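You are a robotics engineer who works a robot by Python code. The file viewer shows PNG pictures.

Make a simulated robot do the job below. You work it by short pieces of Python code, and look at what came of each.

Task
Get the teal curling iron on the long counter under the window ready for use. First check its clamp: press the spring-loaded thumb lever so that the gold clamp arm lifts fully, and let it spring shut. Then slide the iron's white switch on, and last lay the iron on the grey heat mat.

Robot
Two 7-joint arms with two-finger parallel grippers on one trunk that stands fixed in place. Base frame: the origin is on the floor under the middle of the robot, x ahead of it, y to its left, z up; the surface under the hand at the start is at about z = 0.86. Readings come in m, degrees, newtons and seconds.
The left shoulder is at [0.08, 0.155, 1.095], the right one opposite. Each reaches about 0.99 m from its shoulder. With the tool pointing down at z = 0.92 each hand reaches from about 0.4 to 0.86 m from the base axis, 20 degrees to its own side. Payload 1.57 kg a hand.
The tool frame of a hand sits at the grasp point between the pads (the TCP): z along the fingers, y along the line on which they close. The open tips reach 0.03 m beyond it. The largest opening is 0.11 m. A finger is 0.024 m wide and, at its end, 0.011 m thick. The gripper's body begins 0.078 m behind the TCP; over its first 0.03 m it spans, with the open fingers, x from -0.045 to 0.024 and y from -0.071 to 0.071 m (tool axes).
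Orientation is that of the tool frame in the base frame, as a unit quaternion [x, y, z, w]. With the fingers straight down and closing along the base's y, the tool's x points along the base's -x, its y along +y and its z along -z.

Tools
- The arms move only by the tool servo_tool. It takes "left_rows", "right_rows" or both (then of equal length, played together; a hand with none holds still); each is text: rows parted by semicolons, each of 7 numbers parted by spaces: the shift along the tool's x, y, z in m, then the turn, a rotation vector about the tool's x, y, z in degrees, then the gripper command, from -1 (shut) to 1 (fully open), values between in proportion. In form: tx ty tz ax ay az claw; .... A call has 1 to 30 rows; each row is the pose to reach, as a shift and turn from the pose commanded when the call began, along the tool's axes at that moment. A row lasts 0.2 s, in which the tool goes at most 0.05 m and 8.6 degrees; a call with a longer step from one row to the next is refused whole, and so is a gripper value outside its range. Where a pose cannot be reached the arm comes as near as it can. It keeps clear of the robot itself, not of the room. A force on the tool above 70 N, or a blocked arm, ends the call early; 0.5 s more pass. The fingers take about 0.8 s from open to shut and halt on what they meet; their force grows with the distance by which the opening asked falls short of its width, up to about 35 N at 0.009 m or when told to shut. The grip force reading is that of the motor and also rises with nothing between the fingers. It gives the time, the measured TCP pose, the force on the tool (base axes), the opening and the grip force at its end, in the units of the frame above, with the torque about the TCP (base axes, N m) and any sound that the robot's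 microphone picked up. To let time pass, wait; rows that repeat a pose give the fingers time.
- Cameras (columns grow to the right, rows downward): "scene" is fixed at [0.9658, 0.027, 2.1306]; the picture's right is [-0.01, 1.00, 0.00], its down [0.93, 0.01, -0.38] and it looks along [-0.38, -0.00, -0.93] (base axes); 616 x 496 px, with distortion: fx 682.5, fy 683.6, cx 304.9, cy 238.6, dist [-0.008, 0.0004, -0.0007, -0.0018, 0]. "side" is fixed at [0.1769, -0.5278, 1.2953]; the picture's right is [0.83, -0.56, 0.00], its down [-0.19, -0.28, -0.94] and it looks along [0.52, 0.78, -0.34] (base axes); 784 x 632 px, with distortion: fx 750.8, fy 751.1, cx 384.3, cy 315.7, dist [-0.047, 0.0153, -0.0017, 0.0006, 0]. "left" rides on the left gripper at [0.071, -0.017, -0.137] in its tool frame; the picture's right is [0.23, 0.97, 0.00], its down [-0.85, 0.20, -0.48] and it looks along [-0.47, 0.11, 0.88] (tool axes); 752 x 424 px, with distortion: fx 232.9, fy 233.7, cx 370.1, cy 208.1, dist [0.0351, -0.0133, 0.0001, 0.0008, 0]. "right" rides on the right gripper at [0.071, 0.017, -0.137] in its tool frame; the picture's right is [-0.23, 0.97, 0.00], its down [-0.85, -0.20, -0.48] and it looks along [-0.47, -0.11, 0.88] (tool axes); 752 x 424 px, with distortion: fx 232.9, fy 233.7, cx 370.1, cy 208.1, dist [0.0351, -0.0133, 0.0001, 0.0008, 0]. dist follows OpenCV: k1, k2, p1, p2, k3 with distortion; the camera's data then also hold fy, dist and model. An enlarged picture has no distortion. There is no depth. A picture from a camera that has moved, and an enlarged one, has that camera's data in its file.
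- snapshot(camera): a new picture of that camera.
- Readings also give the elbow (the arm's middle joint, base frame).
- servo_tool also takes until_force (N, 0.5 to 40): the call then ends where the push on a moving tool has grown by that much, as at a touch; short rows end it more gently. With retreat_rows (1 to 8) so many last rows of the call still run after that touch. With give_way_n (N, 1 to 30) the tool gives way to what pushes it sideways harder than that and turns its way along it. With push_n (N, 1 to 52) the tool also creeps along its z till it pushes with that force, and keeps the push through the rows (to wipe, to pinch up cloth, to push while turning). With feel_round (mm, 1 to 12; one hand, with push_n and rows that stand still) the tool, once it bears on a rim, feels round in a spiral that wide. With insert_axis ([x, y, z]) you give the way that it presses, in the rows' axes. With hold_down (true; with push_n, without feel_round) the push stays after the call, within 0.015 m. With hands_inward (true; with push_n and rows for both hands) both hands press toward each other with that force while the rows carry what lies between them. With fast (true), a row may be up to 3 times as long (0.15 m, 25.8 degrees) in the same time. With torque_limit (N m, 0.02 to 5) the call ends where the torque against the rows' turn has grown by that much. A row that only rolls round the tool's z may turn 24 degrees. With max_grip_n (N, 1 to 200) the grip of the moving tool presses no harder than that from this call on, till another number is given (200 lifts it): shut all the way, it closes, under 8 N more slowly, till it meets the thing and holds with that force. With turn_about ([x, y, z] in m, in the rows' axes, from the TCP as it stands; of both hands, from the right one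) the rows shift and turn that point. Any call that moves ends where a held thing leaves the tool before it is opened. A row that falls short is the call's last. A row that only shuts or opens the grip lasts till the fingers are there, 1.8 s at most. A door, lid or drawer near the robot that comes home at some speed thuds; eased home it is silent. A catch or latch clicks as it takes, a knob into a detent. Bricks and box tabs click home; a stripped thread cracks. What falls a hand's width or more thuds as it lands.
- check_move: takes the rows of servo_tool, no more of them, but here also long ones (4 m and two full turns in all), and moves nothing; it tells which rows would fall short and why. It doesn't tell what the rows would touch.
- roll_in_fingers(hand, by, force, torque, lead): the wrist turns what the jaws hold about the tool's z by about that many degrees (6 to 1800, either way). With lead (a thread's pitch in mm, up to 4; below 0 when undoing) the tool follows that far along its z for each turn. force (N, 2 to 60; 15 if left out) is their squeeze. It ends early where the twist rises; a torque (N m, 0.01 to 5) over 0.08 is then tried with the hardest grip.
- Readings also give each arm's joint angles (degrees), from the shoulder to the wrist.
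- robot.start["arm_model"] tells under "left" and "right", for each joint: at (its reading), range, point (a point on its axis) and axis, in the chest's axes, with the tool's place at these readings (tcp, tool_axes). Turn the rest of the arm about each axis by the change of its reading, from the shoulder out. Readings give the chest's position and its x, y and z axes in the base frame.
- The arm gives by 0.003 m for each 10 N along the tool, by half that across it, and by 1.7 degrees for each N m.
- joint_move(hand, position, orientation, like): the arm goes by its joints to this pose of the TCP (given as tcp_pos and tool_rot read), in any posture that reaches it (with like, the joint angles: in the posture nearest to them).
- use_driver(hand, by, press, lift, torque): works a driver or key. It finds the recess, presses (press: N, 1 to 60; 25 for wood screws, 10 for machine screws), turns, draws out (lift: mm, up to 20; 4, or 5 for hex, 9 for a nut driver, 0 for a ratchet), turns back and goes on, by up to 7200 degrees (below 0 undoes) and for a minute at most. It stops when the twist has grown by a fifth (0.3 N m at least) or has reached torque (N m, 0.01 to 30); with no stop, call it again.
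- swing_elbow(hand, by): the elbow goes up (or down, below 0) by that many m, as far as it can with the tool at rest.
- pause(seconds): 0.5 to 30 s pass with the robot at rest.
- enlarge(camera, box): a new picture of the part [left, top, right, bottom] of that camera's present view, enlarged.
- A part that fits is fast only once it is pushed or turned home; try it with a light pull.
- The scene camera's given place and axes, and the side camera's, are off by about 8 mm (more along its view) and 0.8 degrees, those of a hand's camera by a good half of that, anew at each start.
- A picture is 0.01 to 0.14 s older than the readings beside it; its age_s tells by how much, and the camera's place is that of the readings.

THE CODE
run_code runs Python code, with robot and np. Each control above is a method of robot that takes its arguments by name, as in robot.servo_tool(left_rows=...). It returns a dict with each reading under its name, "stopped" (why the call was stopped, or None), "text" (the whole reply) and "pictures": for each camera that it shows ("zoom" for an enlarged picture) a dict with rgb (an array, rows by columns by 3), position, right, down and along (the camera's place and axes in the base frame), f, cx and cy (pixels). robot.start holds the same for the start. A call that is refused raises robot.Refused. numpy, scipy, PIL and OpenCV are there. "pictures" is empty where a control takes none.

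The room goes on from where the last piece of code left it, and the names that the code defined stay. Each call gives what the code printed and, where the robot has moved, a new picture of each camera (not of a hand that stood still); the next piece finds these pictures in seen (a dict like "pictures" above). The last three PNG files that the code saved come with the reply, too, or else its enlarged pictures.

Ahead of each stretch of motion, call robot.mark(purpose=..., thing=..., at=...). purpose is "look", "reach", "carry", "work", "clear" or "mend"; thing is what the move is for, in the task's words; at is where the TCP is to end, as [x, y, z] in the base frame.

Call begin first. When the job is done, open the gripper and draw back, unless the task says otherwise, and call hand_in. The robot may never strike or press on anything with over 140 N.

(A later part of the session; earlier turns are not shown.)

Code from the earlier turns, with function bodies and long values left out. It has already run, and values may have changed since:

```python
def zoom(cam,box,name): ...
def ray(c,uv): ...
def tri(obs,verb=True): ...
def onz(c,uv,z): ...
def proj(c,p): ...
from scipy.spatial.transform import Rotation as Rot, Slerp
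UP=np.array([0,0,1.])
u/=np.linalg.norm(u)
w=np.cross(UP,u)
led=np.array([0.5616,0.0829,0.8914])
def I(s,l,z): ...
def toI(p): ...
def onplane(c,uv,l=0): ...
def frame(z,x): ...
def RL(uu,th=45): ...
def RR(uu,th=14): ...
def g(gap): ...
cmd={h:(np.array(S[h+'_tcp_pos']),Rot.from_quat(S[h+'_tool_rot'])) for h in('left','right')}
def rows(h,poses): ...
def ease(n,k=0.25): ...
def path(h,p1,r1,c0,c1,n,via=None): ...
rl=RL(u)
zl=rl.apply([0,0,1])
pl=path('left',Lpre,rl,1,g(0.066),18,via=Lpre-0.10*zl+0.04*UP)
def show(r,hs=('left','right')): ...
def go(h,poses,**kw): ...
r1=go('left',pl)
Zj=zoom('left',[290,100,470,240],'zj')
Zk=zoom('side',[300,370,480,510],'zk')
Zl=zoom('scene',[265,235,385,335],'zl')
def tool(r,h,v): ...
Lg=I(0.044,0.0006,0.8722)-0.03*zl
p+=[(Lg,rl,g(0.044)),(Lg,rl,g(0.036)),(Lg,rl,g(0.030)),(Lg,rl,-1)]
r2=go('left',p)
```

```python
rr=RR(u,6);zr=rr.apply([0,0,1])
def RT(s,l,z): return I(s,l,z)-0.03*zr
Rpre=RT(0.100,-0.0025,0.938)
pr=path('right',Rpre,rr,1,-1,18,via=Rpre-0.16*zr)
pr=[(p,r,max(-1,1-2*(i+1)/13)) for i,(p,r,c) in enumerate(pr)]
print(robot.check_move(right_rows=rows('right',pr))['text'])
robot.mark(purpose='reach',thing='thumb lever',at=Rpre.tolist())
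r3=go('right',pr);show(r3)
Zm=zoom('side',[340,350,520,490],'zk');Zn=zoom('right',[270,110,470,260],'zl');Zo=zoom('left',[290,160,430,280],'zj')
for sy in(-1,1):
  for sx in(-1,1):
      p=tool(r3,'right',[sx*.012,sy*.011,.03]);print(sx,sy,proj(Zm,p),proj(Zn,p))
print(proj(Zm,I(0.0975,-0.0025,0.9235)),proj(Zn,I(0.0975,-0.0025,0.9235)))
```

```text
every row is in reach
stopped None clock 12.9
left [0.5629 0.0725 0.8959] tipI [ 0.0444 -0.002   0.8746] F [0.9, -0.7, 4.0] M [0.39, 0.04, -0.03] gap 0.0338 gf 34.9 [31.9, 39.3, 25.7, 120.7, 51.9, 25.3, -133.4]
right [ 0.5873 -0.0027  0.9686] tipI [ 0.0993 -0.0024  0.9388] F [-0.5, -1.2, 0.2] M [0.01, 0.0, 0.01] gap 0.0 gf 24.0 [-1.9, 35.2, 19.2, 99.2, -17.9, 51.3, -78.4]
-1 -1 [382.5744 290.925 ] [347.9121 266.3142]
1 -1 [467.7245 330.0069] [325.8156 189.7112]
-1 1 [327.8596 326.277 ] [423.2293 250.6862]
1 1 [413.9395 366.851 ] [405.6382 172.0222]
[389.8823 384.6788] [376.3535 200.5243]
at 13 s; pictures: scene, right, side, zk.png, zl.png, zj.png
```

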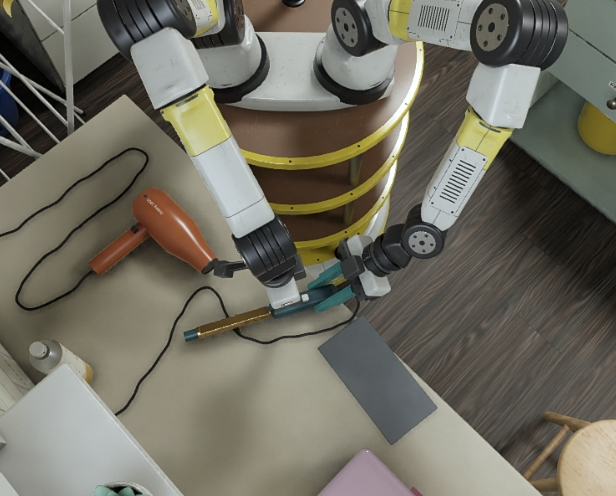

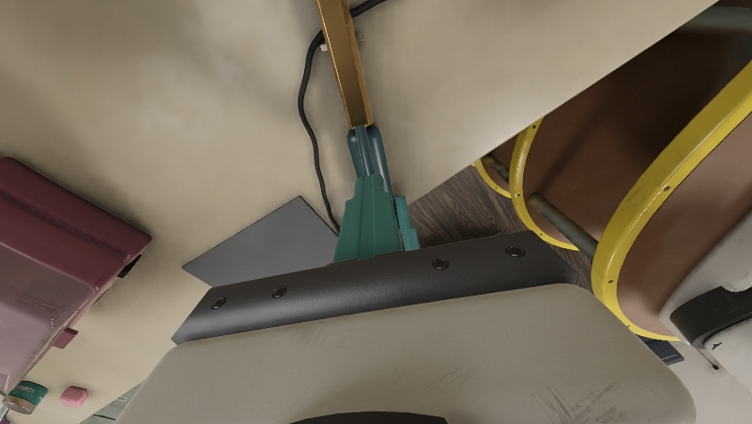

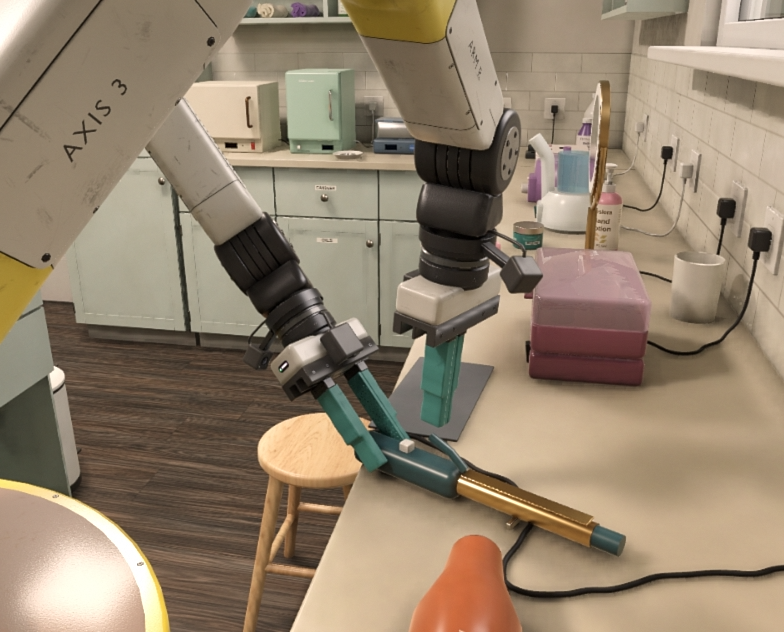

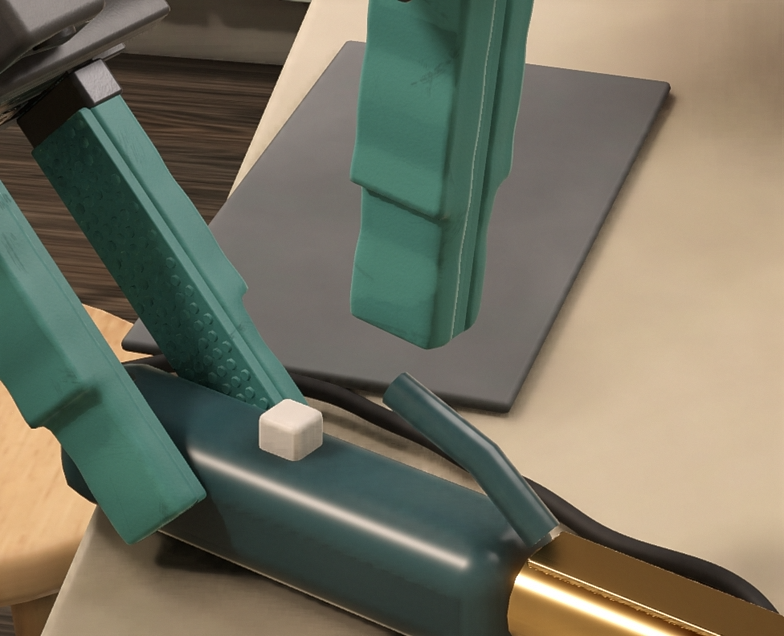

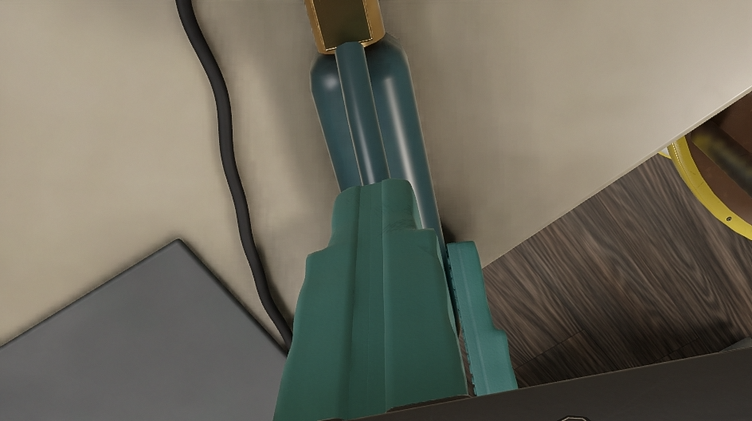

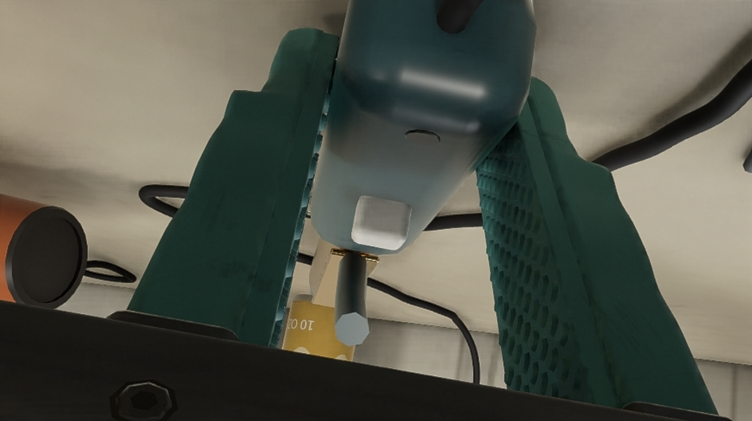

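```python
pts=[(0.0995,0.932),(0.099,0.925)]
for ph in (34,30,26,22,18,14,10,6,3):
    s=0.137-0.05*np.cos(np.radians(ph));z=0.893+0.05*np.sin(np.radians(ph))
    pts.append((0.099+0.75*(s-0.0975),z))
print(np.array(pts))
p=[(RT(s,-0.0022,z),rr,-1) for s,z in pts]
robot.mark(purpose='work',thing='thumb lever',at=p[-1][0].tolist())
r4=go('right',p,until_force=13);show(r4);print(r4['text'][-600:])
Zp=zoom('side',[370,360,650,580],'zk');Zq=zoom('side',[385,410,495,500],'zl');Zr=zoom('left',[290,160,430,280],'zj')
```

```text
[[0.0995 0.932 ]
 [0.099  0.925 ]
 [0.0975 0.921 ]
 [0.0961 0.918 ]
 [0.0949 0.9149]
 [0.0939 0.9117]
 [0.093  0.9085]
 [0.0922 0.9051]
 [0.0917 0.9017]
 [0.0913 0.8982]
 [0.0912 0.8956]]
stopped stopped in row 11 (right hand): the force on the tool changed by as much as was asked; the commanded pose now lies on the row's line, as far along as the tool got clock 15.7
left [0.5631 0.0726 0.8958] tipI [ 0.0446 -0.0018  0.8747] F [0.4, -1.0, 3.2] M [0.03, -0.01, -0.07] gap 0.0338 gf 35.2 [32.4, 39.6, 26.1, 120.7, 52.3, 25.3, -134.0]
right [0.5849 0.004  0.938 ] tipI [ 0.0922 -0.0026  0.9082] F [-0.7, -0.1, 4.9] M [-0.1, 0.01, 0.01] gap 0.0 gf 24.1 [-2.9, 37.9, 18.3, 100.5, -19.3, 47.5, -76.8]
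 -0.585, -0.041, -0.029]
right_ft_force: [-0.7, -0.1, 4.9]
right_moment: [-0.1, 0.01, 0.01]
right_finger_gap: 0.0
right_gripper_force: 24.1
right_joint angles: [-2.9, 37.9, 18.3, 100.5, -19.3, 47.5, -76.8]
right_elbow: [0.3498, -0.1752, 1.3815]
right joints allow a turn about the tool's z of: [310.0, -130.0]
chest position: [0.0838, 0.0, 1.0958]
chest axes: [[1.0, 0.0, -0.0032], [0.0, 1.0, -0.0005], [0.0032, 0.0005, 1.0]]
heard: thud
stopped in row 11 (right hand): the force on the tool changed by as much as was asked; the commanded pose now lies on the row's line, as far along as the tool got
at 16 s; pictures: scene, right, side, zk.png, zl.png, zj.png
```

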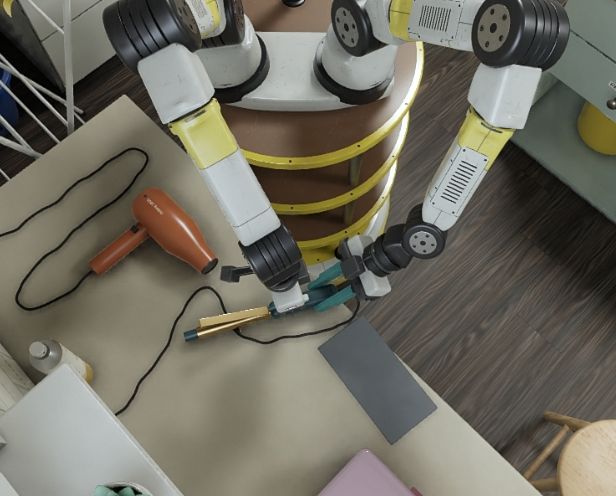

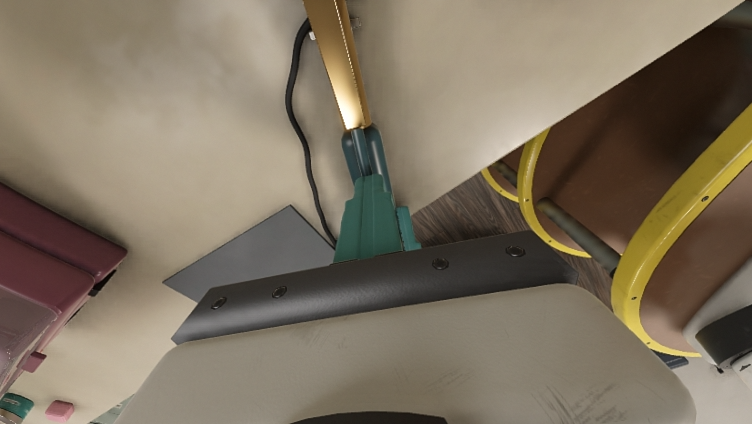

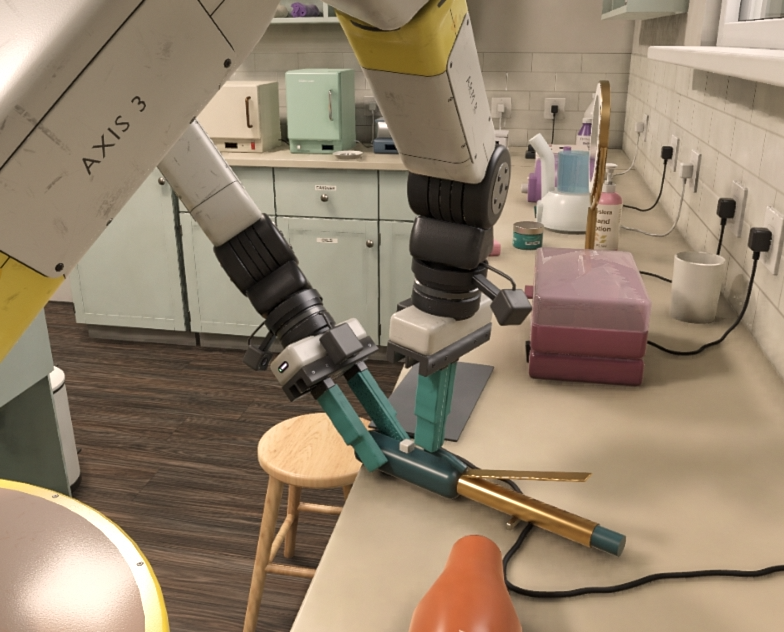

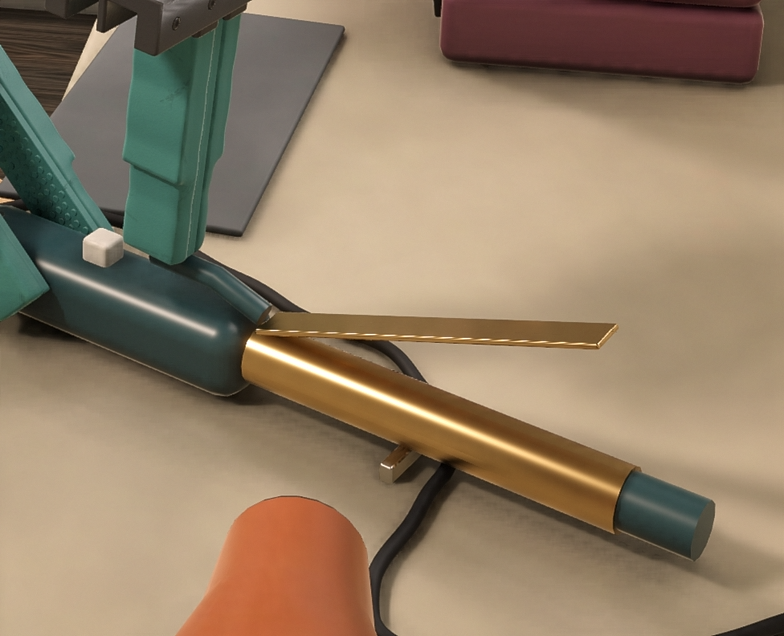

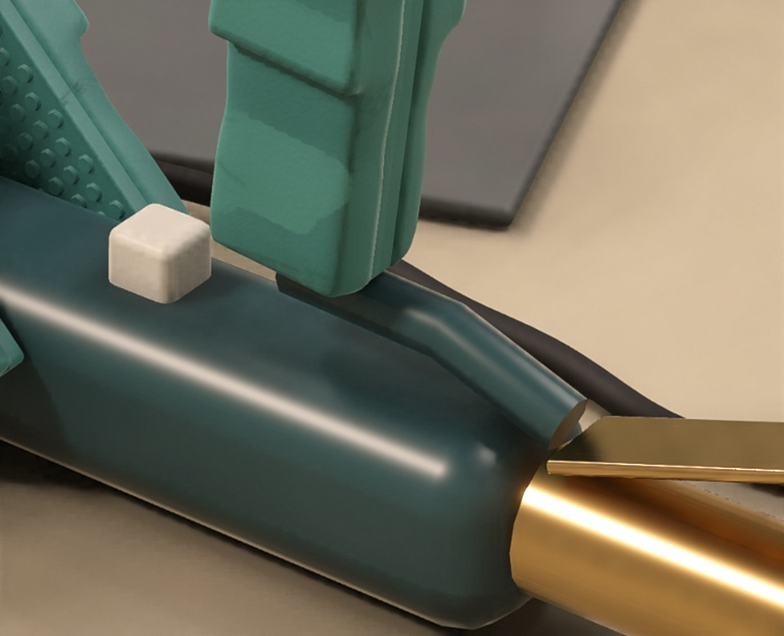

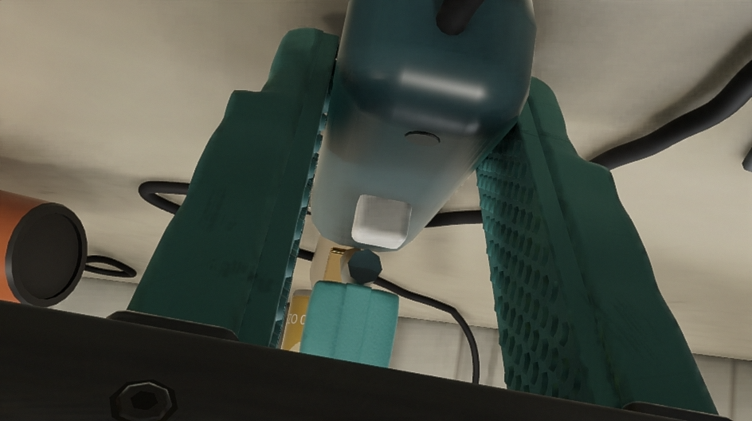

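```python
def sideI(c,uv,l):
    k=c['f']/3255.;return toI(onplane(c,(uv[0]-15.5*k,uv[1]+13*k),l))
a=sideI(Zp,(607,336),-0.004);b=sideI(Zp,(266,323),-0.003);print(a,b,np.degrees(np.arctan2(a[2]-b[2],a[0]-b[0])))
p0,r0=cmd['right']
p=[(p0-d*UP,r0,-1) for d in (0.0015,0.003,0.003)]
robot.mark(purpose='work',thing='thumb lever',at=p[-1][0].tolist())
r5=go('right',p);show(r5);print(r5['text'][-300:])
Zp2=zoom('side',[370,360,650,580],'zk');Zr2=zoom('left',[290,160,430,280],'zj')
```

```text
[ 0.2629 -0.004   0.9363] [ 0.1377 -0.003   0.8921] 19.42556104618246
stopped None clock 16.4
left [0.563  0.0727 0.8958] tipI [ 0.0445 -0.0019  0.8748] F [0.7, -1.0, 2.2] M [0.43, 0.2, 0.17] gap 0.0338 gf 34.7 [32.5, 39.6, 26.2, 120.7, 52.3, 25.3, -134.0]
right [0.5839 0.0058 0.9351] tipI [ 0.0902 -0.003   0.9053] F [-1.0, 0.6, 6.3] M [-0.04, -0.01, 0.0] gap 0.0 gf 23.7 [-3.0, 38.0, 18.2, 100.5, -19.4, 47.3, -76.7]
er_force: 23.7
right_joint angles: [-3.0, 38.0, 18.2, 100.5, -19.4, 47.3, -76.7]
right_elbow: [0.3525, -0.1756, 1.3833]
right joints allow a turn about the tool's z of: [310.0, -130.0]
chest position: [0.0837, 0.0, 1.0958]
chest axes: [[1.0, 0.0, -0.0031], [0.0, 1.0, -0.0006], [0.0031, 0.0006, 1.0]]
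at 16 s; pictures: scene, side, zk.png, zj.png
```

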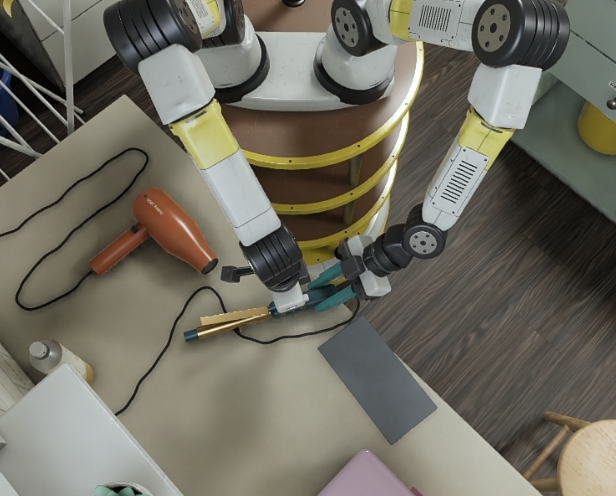

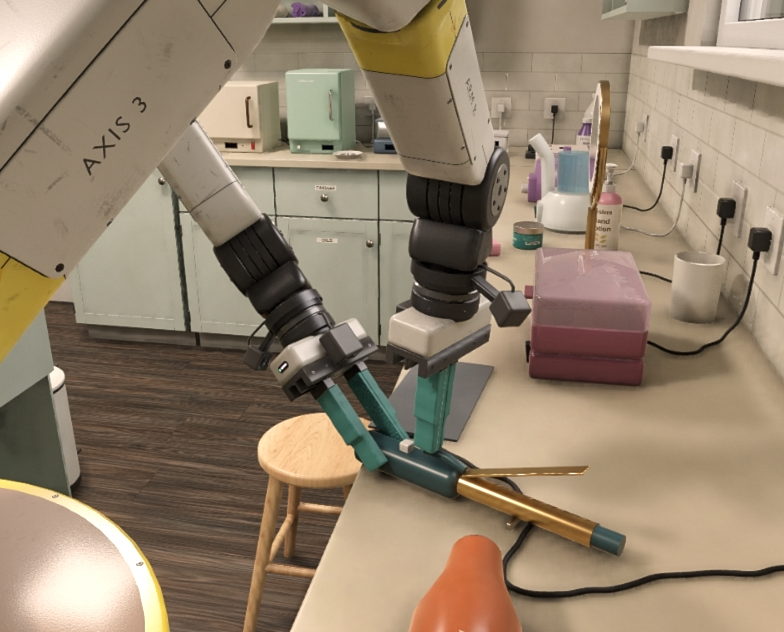

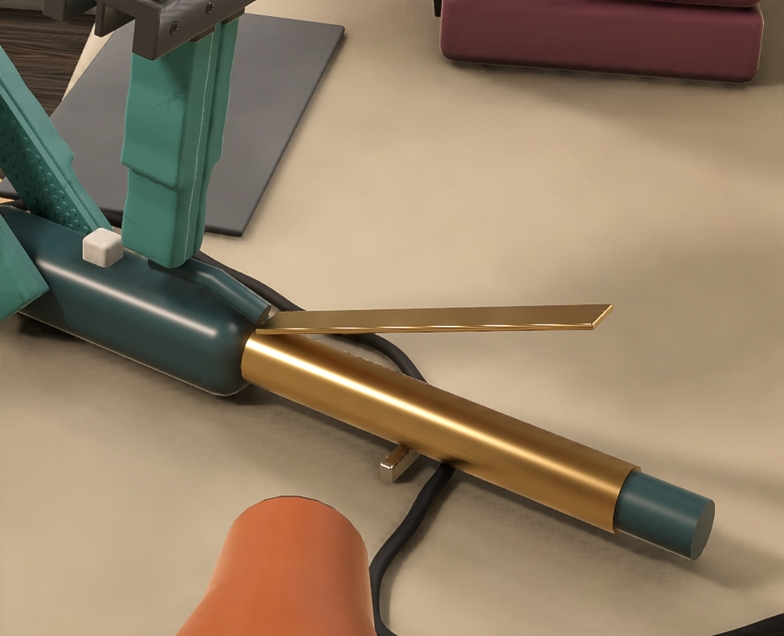

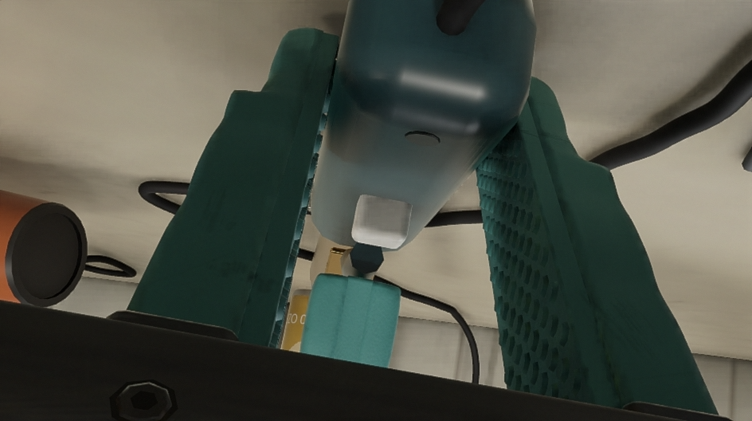

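```python
p0,r0=cmd['right']
p=[(p0-d*UP,r0,-1) for d in (0.002,0.004,0.004,0.004)]
robot.mark(purpose='work',thing='thumb lever',at=p[-1][0].tolist())
r6=go('right',p);show(r6);print(r6['text'][-300:])
Zp3=zoom('side',[370,360,650,580],'zk');Zq3=zoom('side',[385,410,495,500],'zl');Zr3=zoom('left',[290,160,430,280],'zj')
```

```text
stopped None clock 17.3
left [0.5631 0.0726 0.8958] tipI [ 0.0446 -0.0018  0.8748] F [2.8, -0.1, 1.6] M [-0.4, -0.24, -0.14] gap 0.0338 gf 35.2 [32.4, 39.7, 26.1, 120.6, 52.2, 25.4, -134.0]
right [0.5839 0.0058 0.9348] tipI [ 0.0902 -0.003   0.9049] F [-3.7, -0.2, 18.8] M [-0.15, 0.03, -0.04] gap 0.0 gf 24.1 [-3.1, 38.1, 18.1, 100.5, -19.5, 47.2, -76.6]
_force: 24.1
right_joint angles: [-3.1, 38.1, 18.1, 100.5, -19.5, 47.2, -76.6]
right_elbow: [0.3505, -0.1728, 1.3814]
right joints allow a turn about the tool's z of: [310.0, -130.0]
chest position: [0.0827, 0.001, 1.0941]
chest axes: [[1.0, 0.0, -0.0025], [0.0, 1.0, -0.0006], [0.0025, 0.0006, 1.0]]
at 17 s; pictures: scene, side, zk.png, zl.png, zj.png
```

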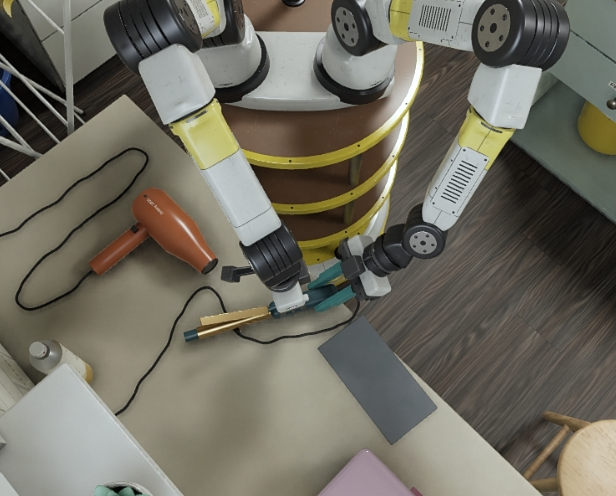

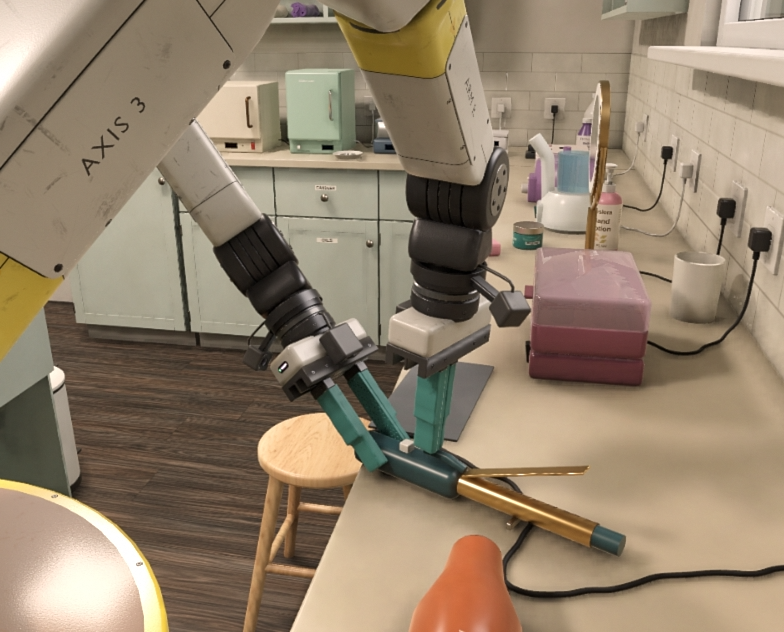

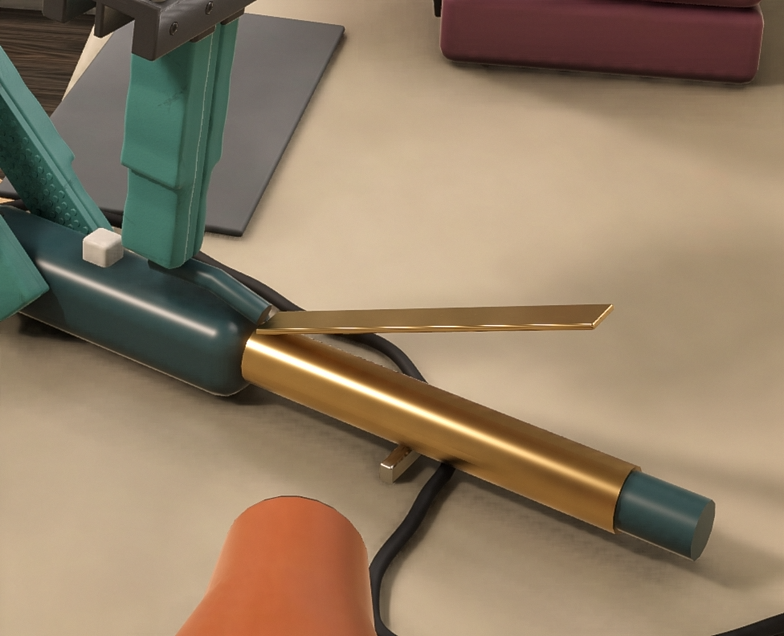

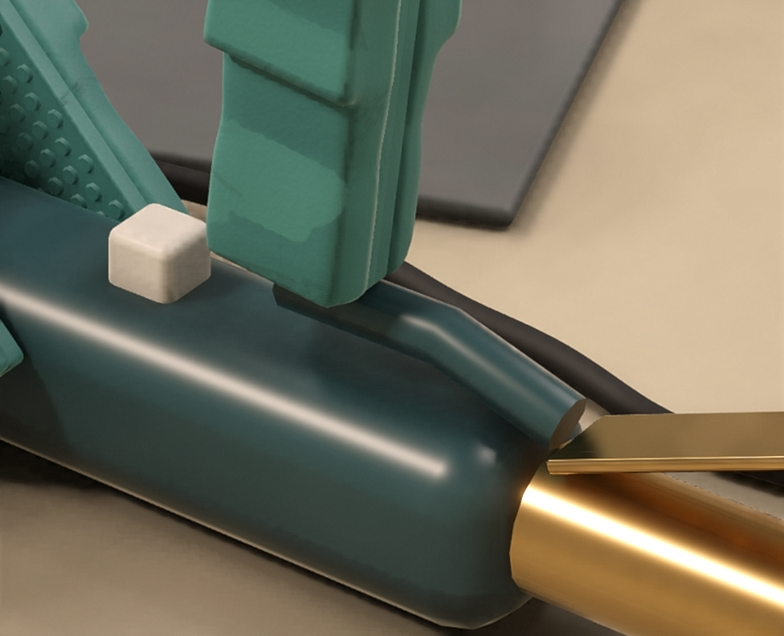

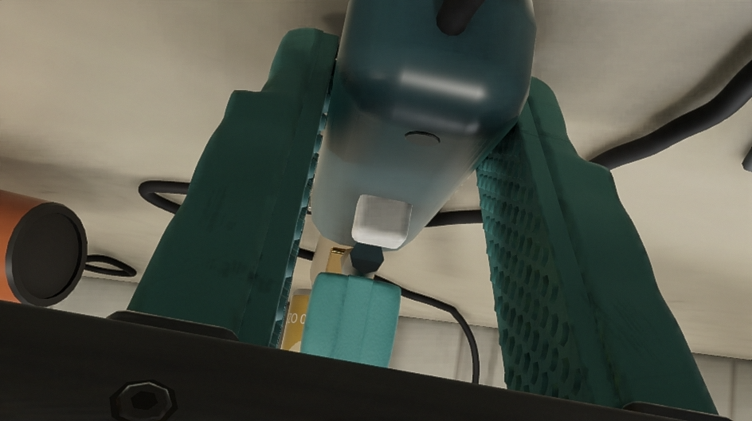

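```python
print(toI(cmd['right'][0]+cmd['right'][1].apply([0,0,.03])))
p=[(RT(s,-0.0024,z),rr,-1) for s,z in [(0.093,0.910),(0.096,0.923),(0.096,0.933)]]
robot.mark(purpose='clear',thing='thumb lever',at=p[-1][0].tolist())
r7=go('right',p);show(r7);print(r7['text'][-200:])
cmd['right']=(np.array(r7['right_tcp_pos']),Rot.from_quat(r7['right_tool_rot']))
p=[(RT(s,-0.0022,z),rr,g(c)) for s,z,c in [(0.086,0.935,0.006),(0.074,0.934,0.014),(0.065,0.927,0.021),(0.0625,0.916,0.021),(0.0625,0.908,0.021)]]
robot.mark(purpose='reach',thing='white switch',at=RT(0.0625,-0.0022,0.8945).tolist())
r8=go('right',p);show(r8);print(r8['text'][-200:])
Zp4=zoom('side',[370,360,650,580],'zk');Zq4=zoom('side',[360,400,470,490],'zl');Zr4=zoom('left',[290,160,430,280],'zj')
```

```text
[ 0.0922 -0.0026  0.9012]
stopped None clock 18.4
left [0.563  0.0728 0.8958] tipI [ 0.0443 -0.002   0.8746] F [0.2, -0.5, 3.9] M [-0.61, -0.35, 0.06] gap 0.0338 gf 35.1 [32.3, 39.5, 26.0, 120.7, 52.1, 25.4, -133.8]
right [0.5865 0.0001 0.9596] tipI [ 0.0962 -0.0022  0.9298] F [-0.1, 0.8, -0.5] M [-0.04, 0.02, -0.01] gap 0.0 gf 24.1 [-1.9, 35.9, 19.3, 99.6, -18.2, 50.1, -78.1]
 -0.1827, 1.3948]
right joints allow a turn about the tool's z of: [310.0, -130.0]
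chest position: [0.0827, 0.001, 1.0941]
chest axes: [[1.0, 0.0, -0.0034], [0.0, 1.0, -0.0005], [0.0034, 0.0005, 1.0]]
stopped None clock 19.6
left [0.563  0.0726 0.8958] tipI [ 0.0444 -0.002   0.8746] F [0.4, -1.5, 3.8] M [0.43, 0.05, -0.01] gap 0.0338 gf 35.0 [32.1, 39.4, 25.8, 120.7, 52.0, 25.4, -133.6]
right [0.5747 0.0317 0.9386] tipI [ 0.0625 -0.0036  0.9088] F [0.1, 1.7, 0.1] M [0.02, -0.03, -0.01] gap 0.0208 gf 0.1 [-5.6, 38.1, 18.7, 100.9, -19.3, 47.0, -73.6]
 -0.1618, 1.3844]
right joints allow a turn about the tool's z of: [310.0, -130.0]
chest position: [0.0827, 0.001, 1.0941]
chest axes: [[1.0, 0.0, -0.0035], [0.0, 1.0, -0.0006], [0.0035, 0.0006, 1.0]]
at 20 s; pictures: scene, right, side, zk.png, zl.png, zj.png
```

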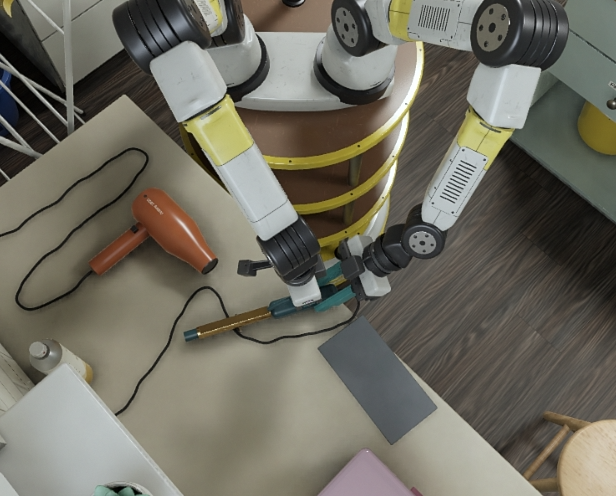

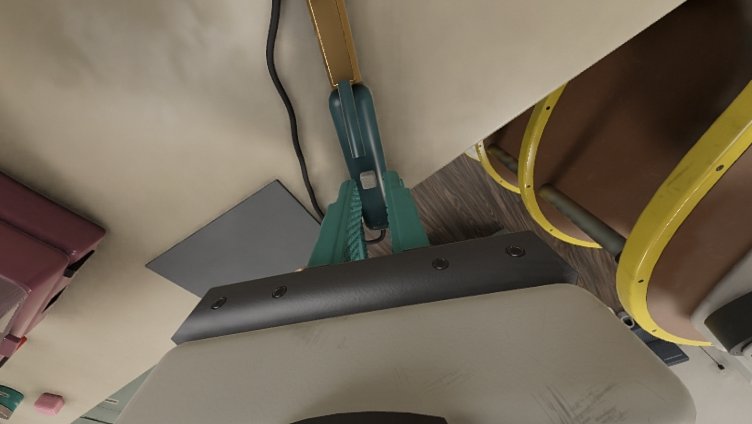

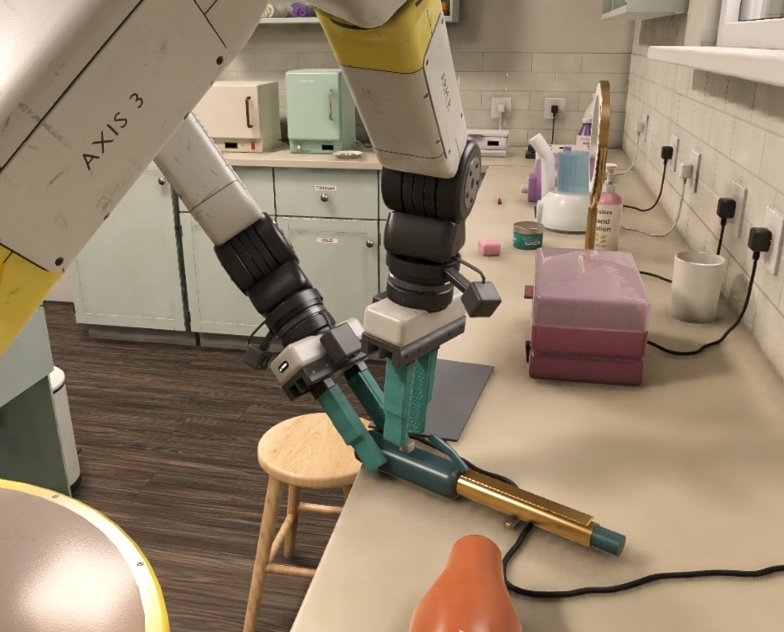

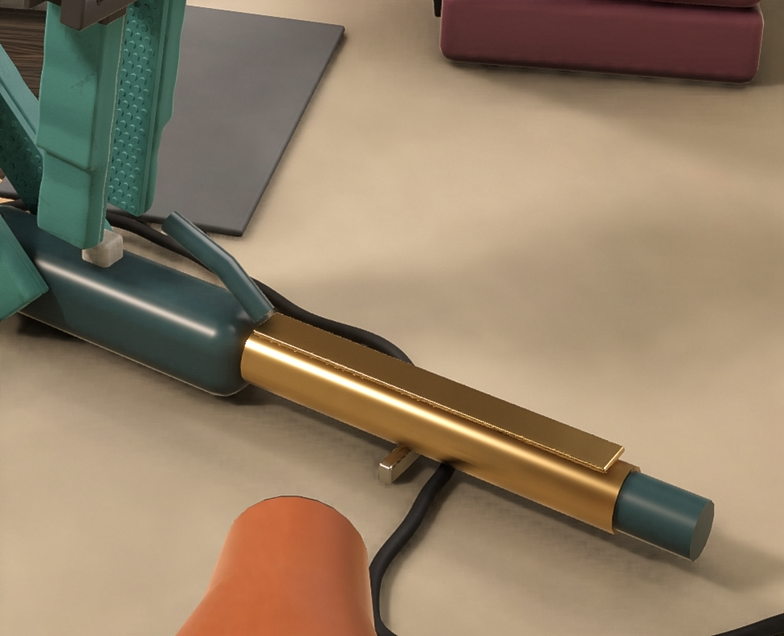

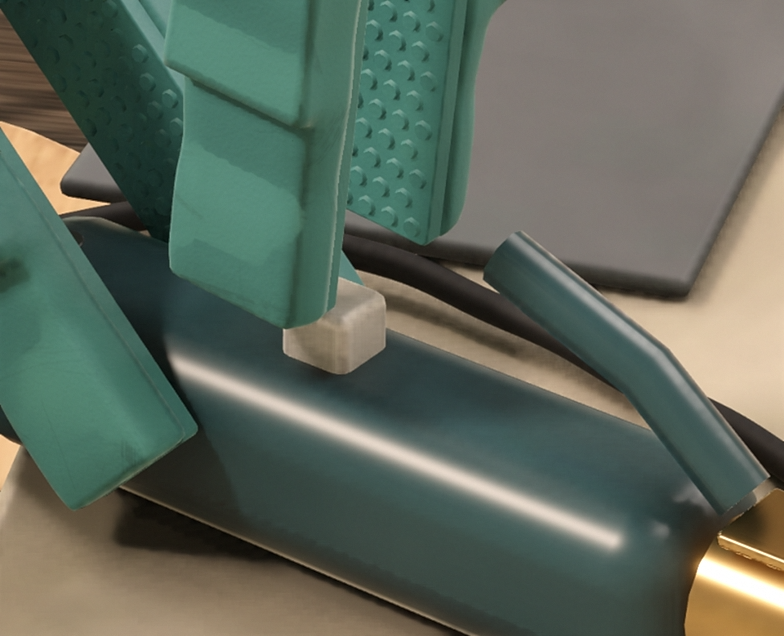

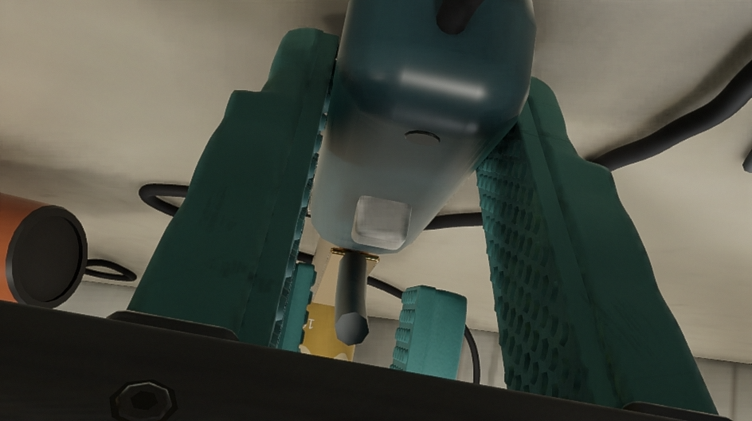

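```python
Zs=zoom('right',[315,150,425,240],'zs')
for sy in(-1,1):
  for sx in(-1,1):
      p=tool(r8,'right',[sx*.012,sy*.0104,.03]);print(sx,sy,proj(Zs,p),proj(Zq4,p),proj(Zr4,p))
for z in(0.9010,0.8915):
  for s in(0.0587,0.0645,0.0703):
    p=I(s,-0.002,z);print(s,z,proj(Zs,p),proj(Zq4,p),proj(Zr4,p))
```

```text
-1 -1 [338.86   243.5051] [271.5601 211.2948] [420.3659 277.0618]
1 -1 [303.1731 114.8512] [400.223  275.0039] [405.7174 280.6913]
-1 1 [457.5447 219.123 ] [186.6463 265.1116] [325.7418 259.1823]
1 1 [428.9458  87.2445] [316.4671 331.0136] [322.0655 264.9551]
0.0587 0.901 [376.6559 167.029 ] [279.3508 304.0904] [383.2829 236.1464]
0.0645 0.901 [369.0696 138.0924] [310.6279 316.1907] [380.2062 240.8562]
0.0703 0.901 [361.2175 108.1416] [342.1747 328.3953] [377.3005 245.3043]
0.0587 0.8915 [375.4384 141.4715] [278.9234 360.0924] [390.2983 196.4996]
0.0645 0.8915 [368.1365 113.2741] [310.069  372.3819] [387.0678 202.2591]
0.0703 0.8915 [360.5892  84.1288] [341.4821 384.7769] [384.0143 207.703 ]
at 20 s; pictures: zs.png
```

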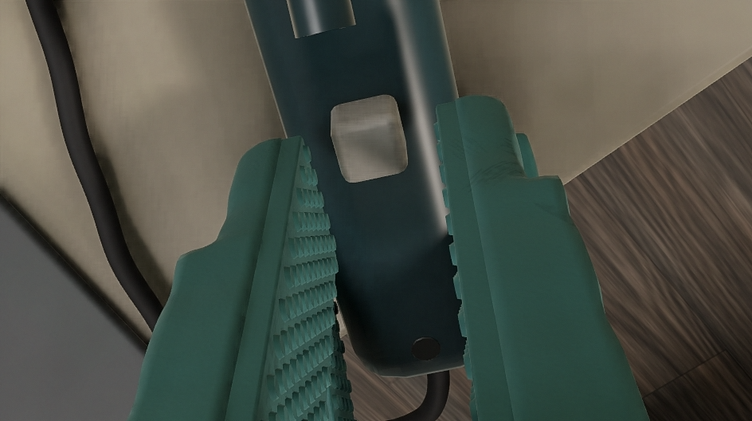

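```python
def sync(h,r): cmd[h]=(np.array(r[h+'_tcp_pos']),Rot.from_quat(r[h+'_tool_rot']))
sync('right',r8);p0,r0=cmd['right']
d=0.0017*w+0.0005*u
p=[(p0+d*a-dz*UP,r0,c) for a,dz,c in [(0.7,0.005,g(.021)),(1,0.011,g(.021)),(1,0.0142,g(.021)),(1,0.0142,-1)]]
r9=go('right',p,max_grip_n=16);show(r9);print(r9['text'][-200:])
Zq5=zoom('side',[360,400,470,490],'zl');Zr5=zoom('left',[290,160,430,280],'zj');Zs5=zoom('right',[315,150,425,240],'zs')
```

```text
stopped None clock 21.7
left [0.5628 0.0725 0.8958] tipI [ 0.0444 -0.0022  0.8745] F [-0.2, 0.5, 4.0] M [0.29, 0.05, 0.0] gap 0.0338 gf 34.5 [31.9, 39.3, 25.7, 120.7, 51.9, 25.3, -133.4]
right [0.5764 0.032  0.9233] tipI [ 0.0628 -0.002   0.8935] F [0.1, -0.7, -0.4] M [0.07, -0.01, 0.02] gap 0.0112 gf 14.5 [-5.7, 39.7, 18.2, 100.8, -19.9, 45.7, -73.4]
 -0.1592, 1.3749]
right joints allow a turn about the tool's z of: [310.0, -130.0]
chest position: [0.0827, 0.001, 1.0941]
chest axes: [[1.0, 0.0, -0.0034], [0.0, 1.0, -0.0005], [0.0034, 0.0005, 1.0]]
at 22 s; pictures: scene, right, side, zl.png, zj.png, zs.png
```

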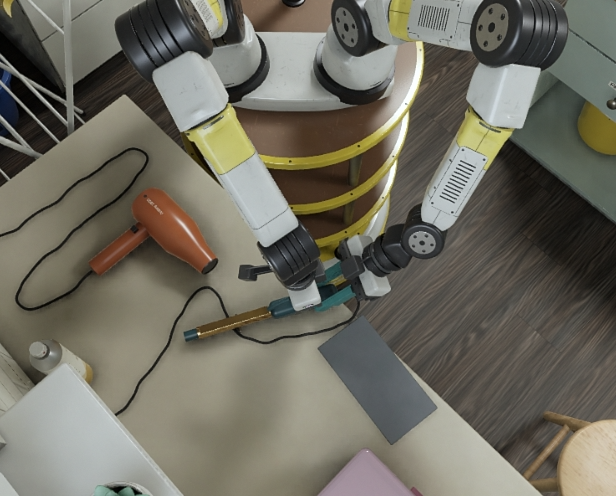

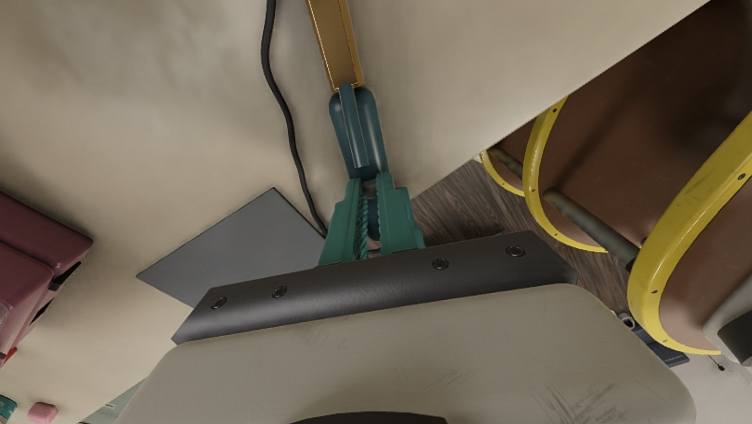

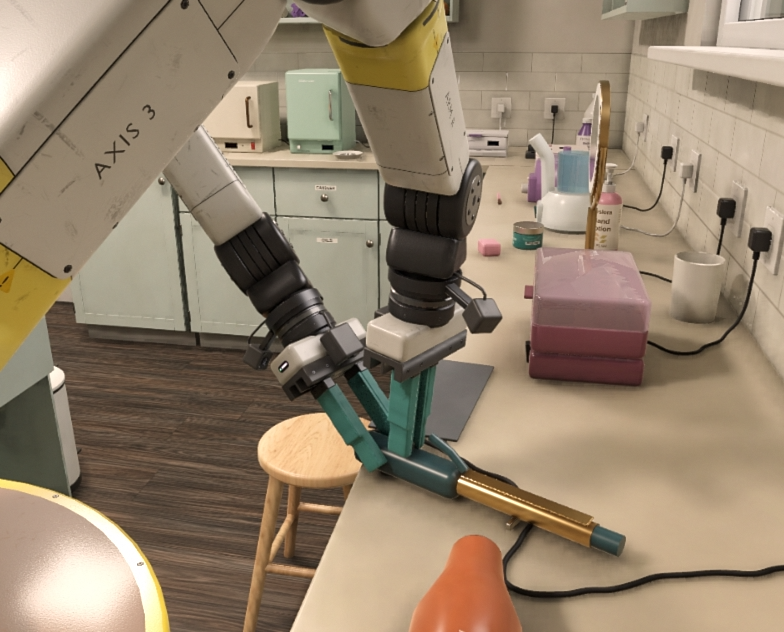

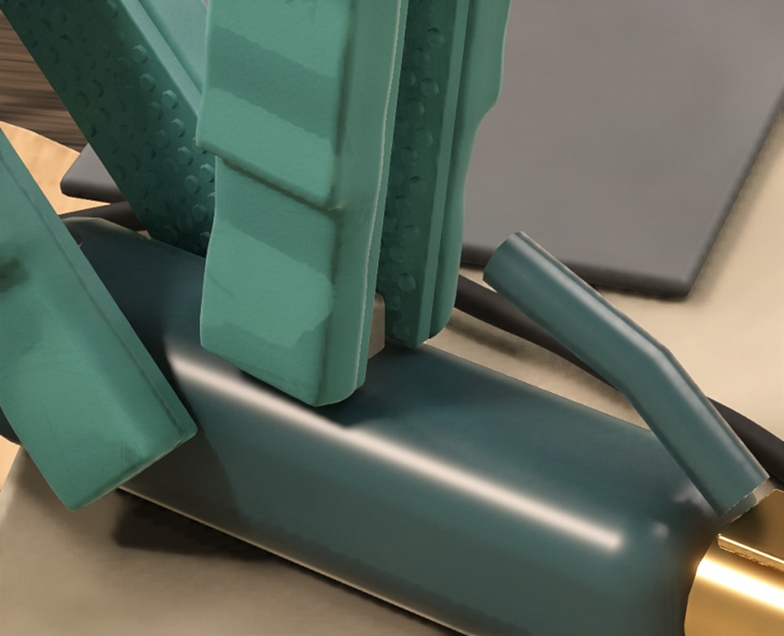

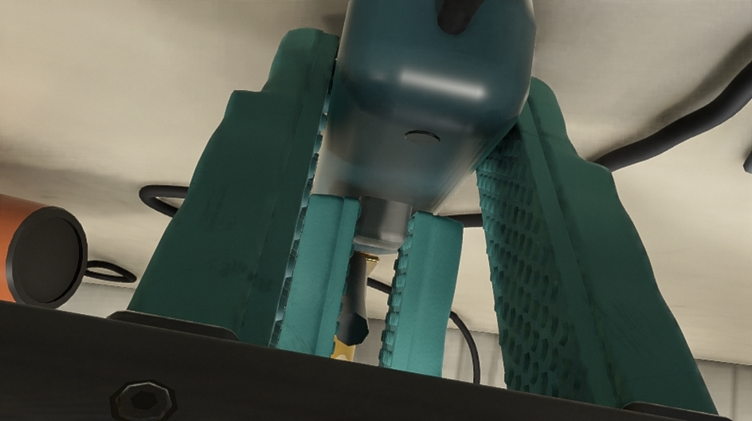

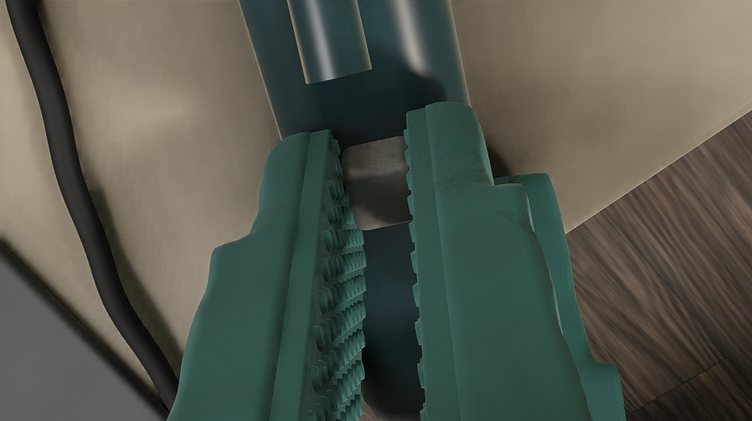

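```python
sync('right',r9);p0,r0=cmd['right']
p=[(p0+d*u+0.0004*UP,r0,-1) for d in np.arange(1,10)*0.0015]
robot.mark(purpose='work',thing='white switch',at=p[-1][0].tolist())
r10=go('right',p,until_force=8);show(r10);print(r10['text'][-400:])
Zq6=zoom('side',[360,400,470,490],'zl');Zr6=zoom('left',[290,160,430,280],'zj');Zs6=zoom('right',[315,150,425,240],'zs')
```

```text
stopped stopped in row 6 (right hand): the force on the tool changed by as much as was asked; the commanded pose now lies on the row's line, as far along as the tool got clock 23.4
left [0.5631 0.0709 0.8949] tipI [ 0.0459 -0.0025  0.8736] F [0.6, -0.1, -0.6] M [0.28, 0.15, 0.02] gap 0.0338 gf 34.8 [31.6, 39.4, 25.7, 120.6, 51.9, 25.2, -133.0]
right [0.5776 0.0299 0.9244] tipI [ 0.0652 -0.0016  0.8946] F [-0.3, 0.6, 0.0] M [0.01, -0.06, -0.04] gap 0.0112 gf 14.5 [-5.4, 39.7, 18.3, 100.7, -19.8, 45.8, -73.7]
8, 45.8, -73.7]
right_elbow: [0.3585, -0.1626, 1.3734]
right joints allow a turn about the tool's z of: [310.0, -130.0]
chest position: [0.0828, 0.0011, 1.0941]
chest axes: [[1.0, 0.0, -0.0036], [0.0, 1.0, -0.0006], [0.0036, 0.0006, 1.0]]
stopped in row 6 (right hand): the force on the tool changed by as much as was asked; the commanded pose now lies on the row's line, as far along as the tool got
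at 23 s; pictures: scene, side, zl.png, zj.png, zs.png
```

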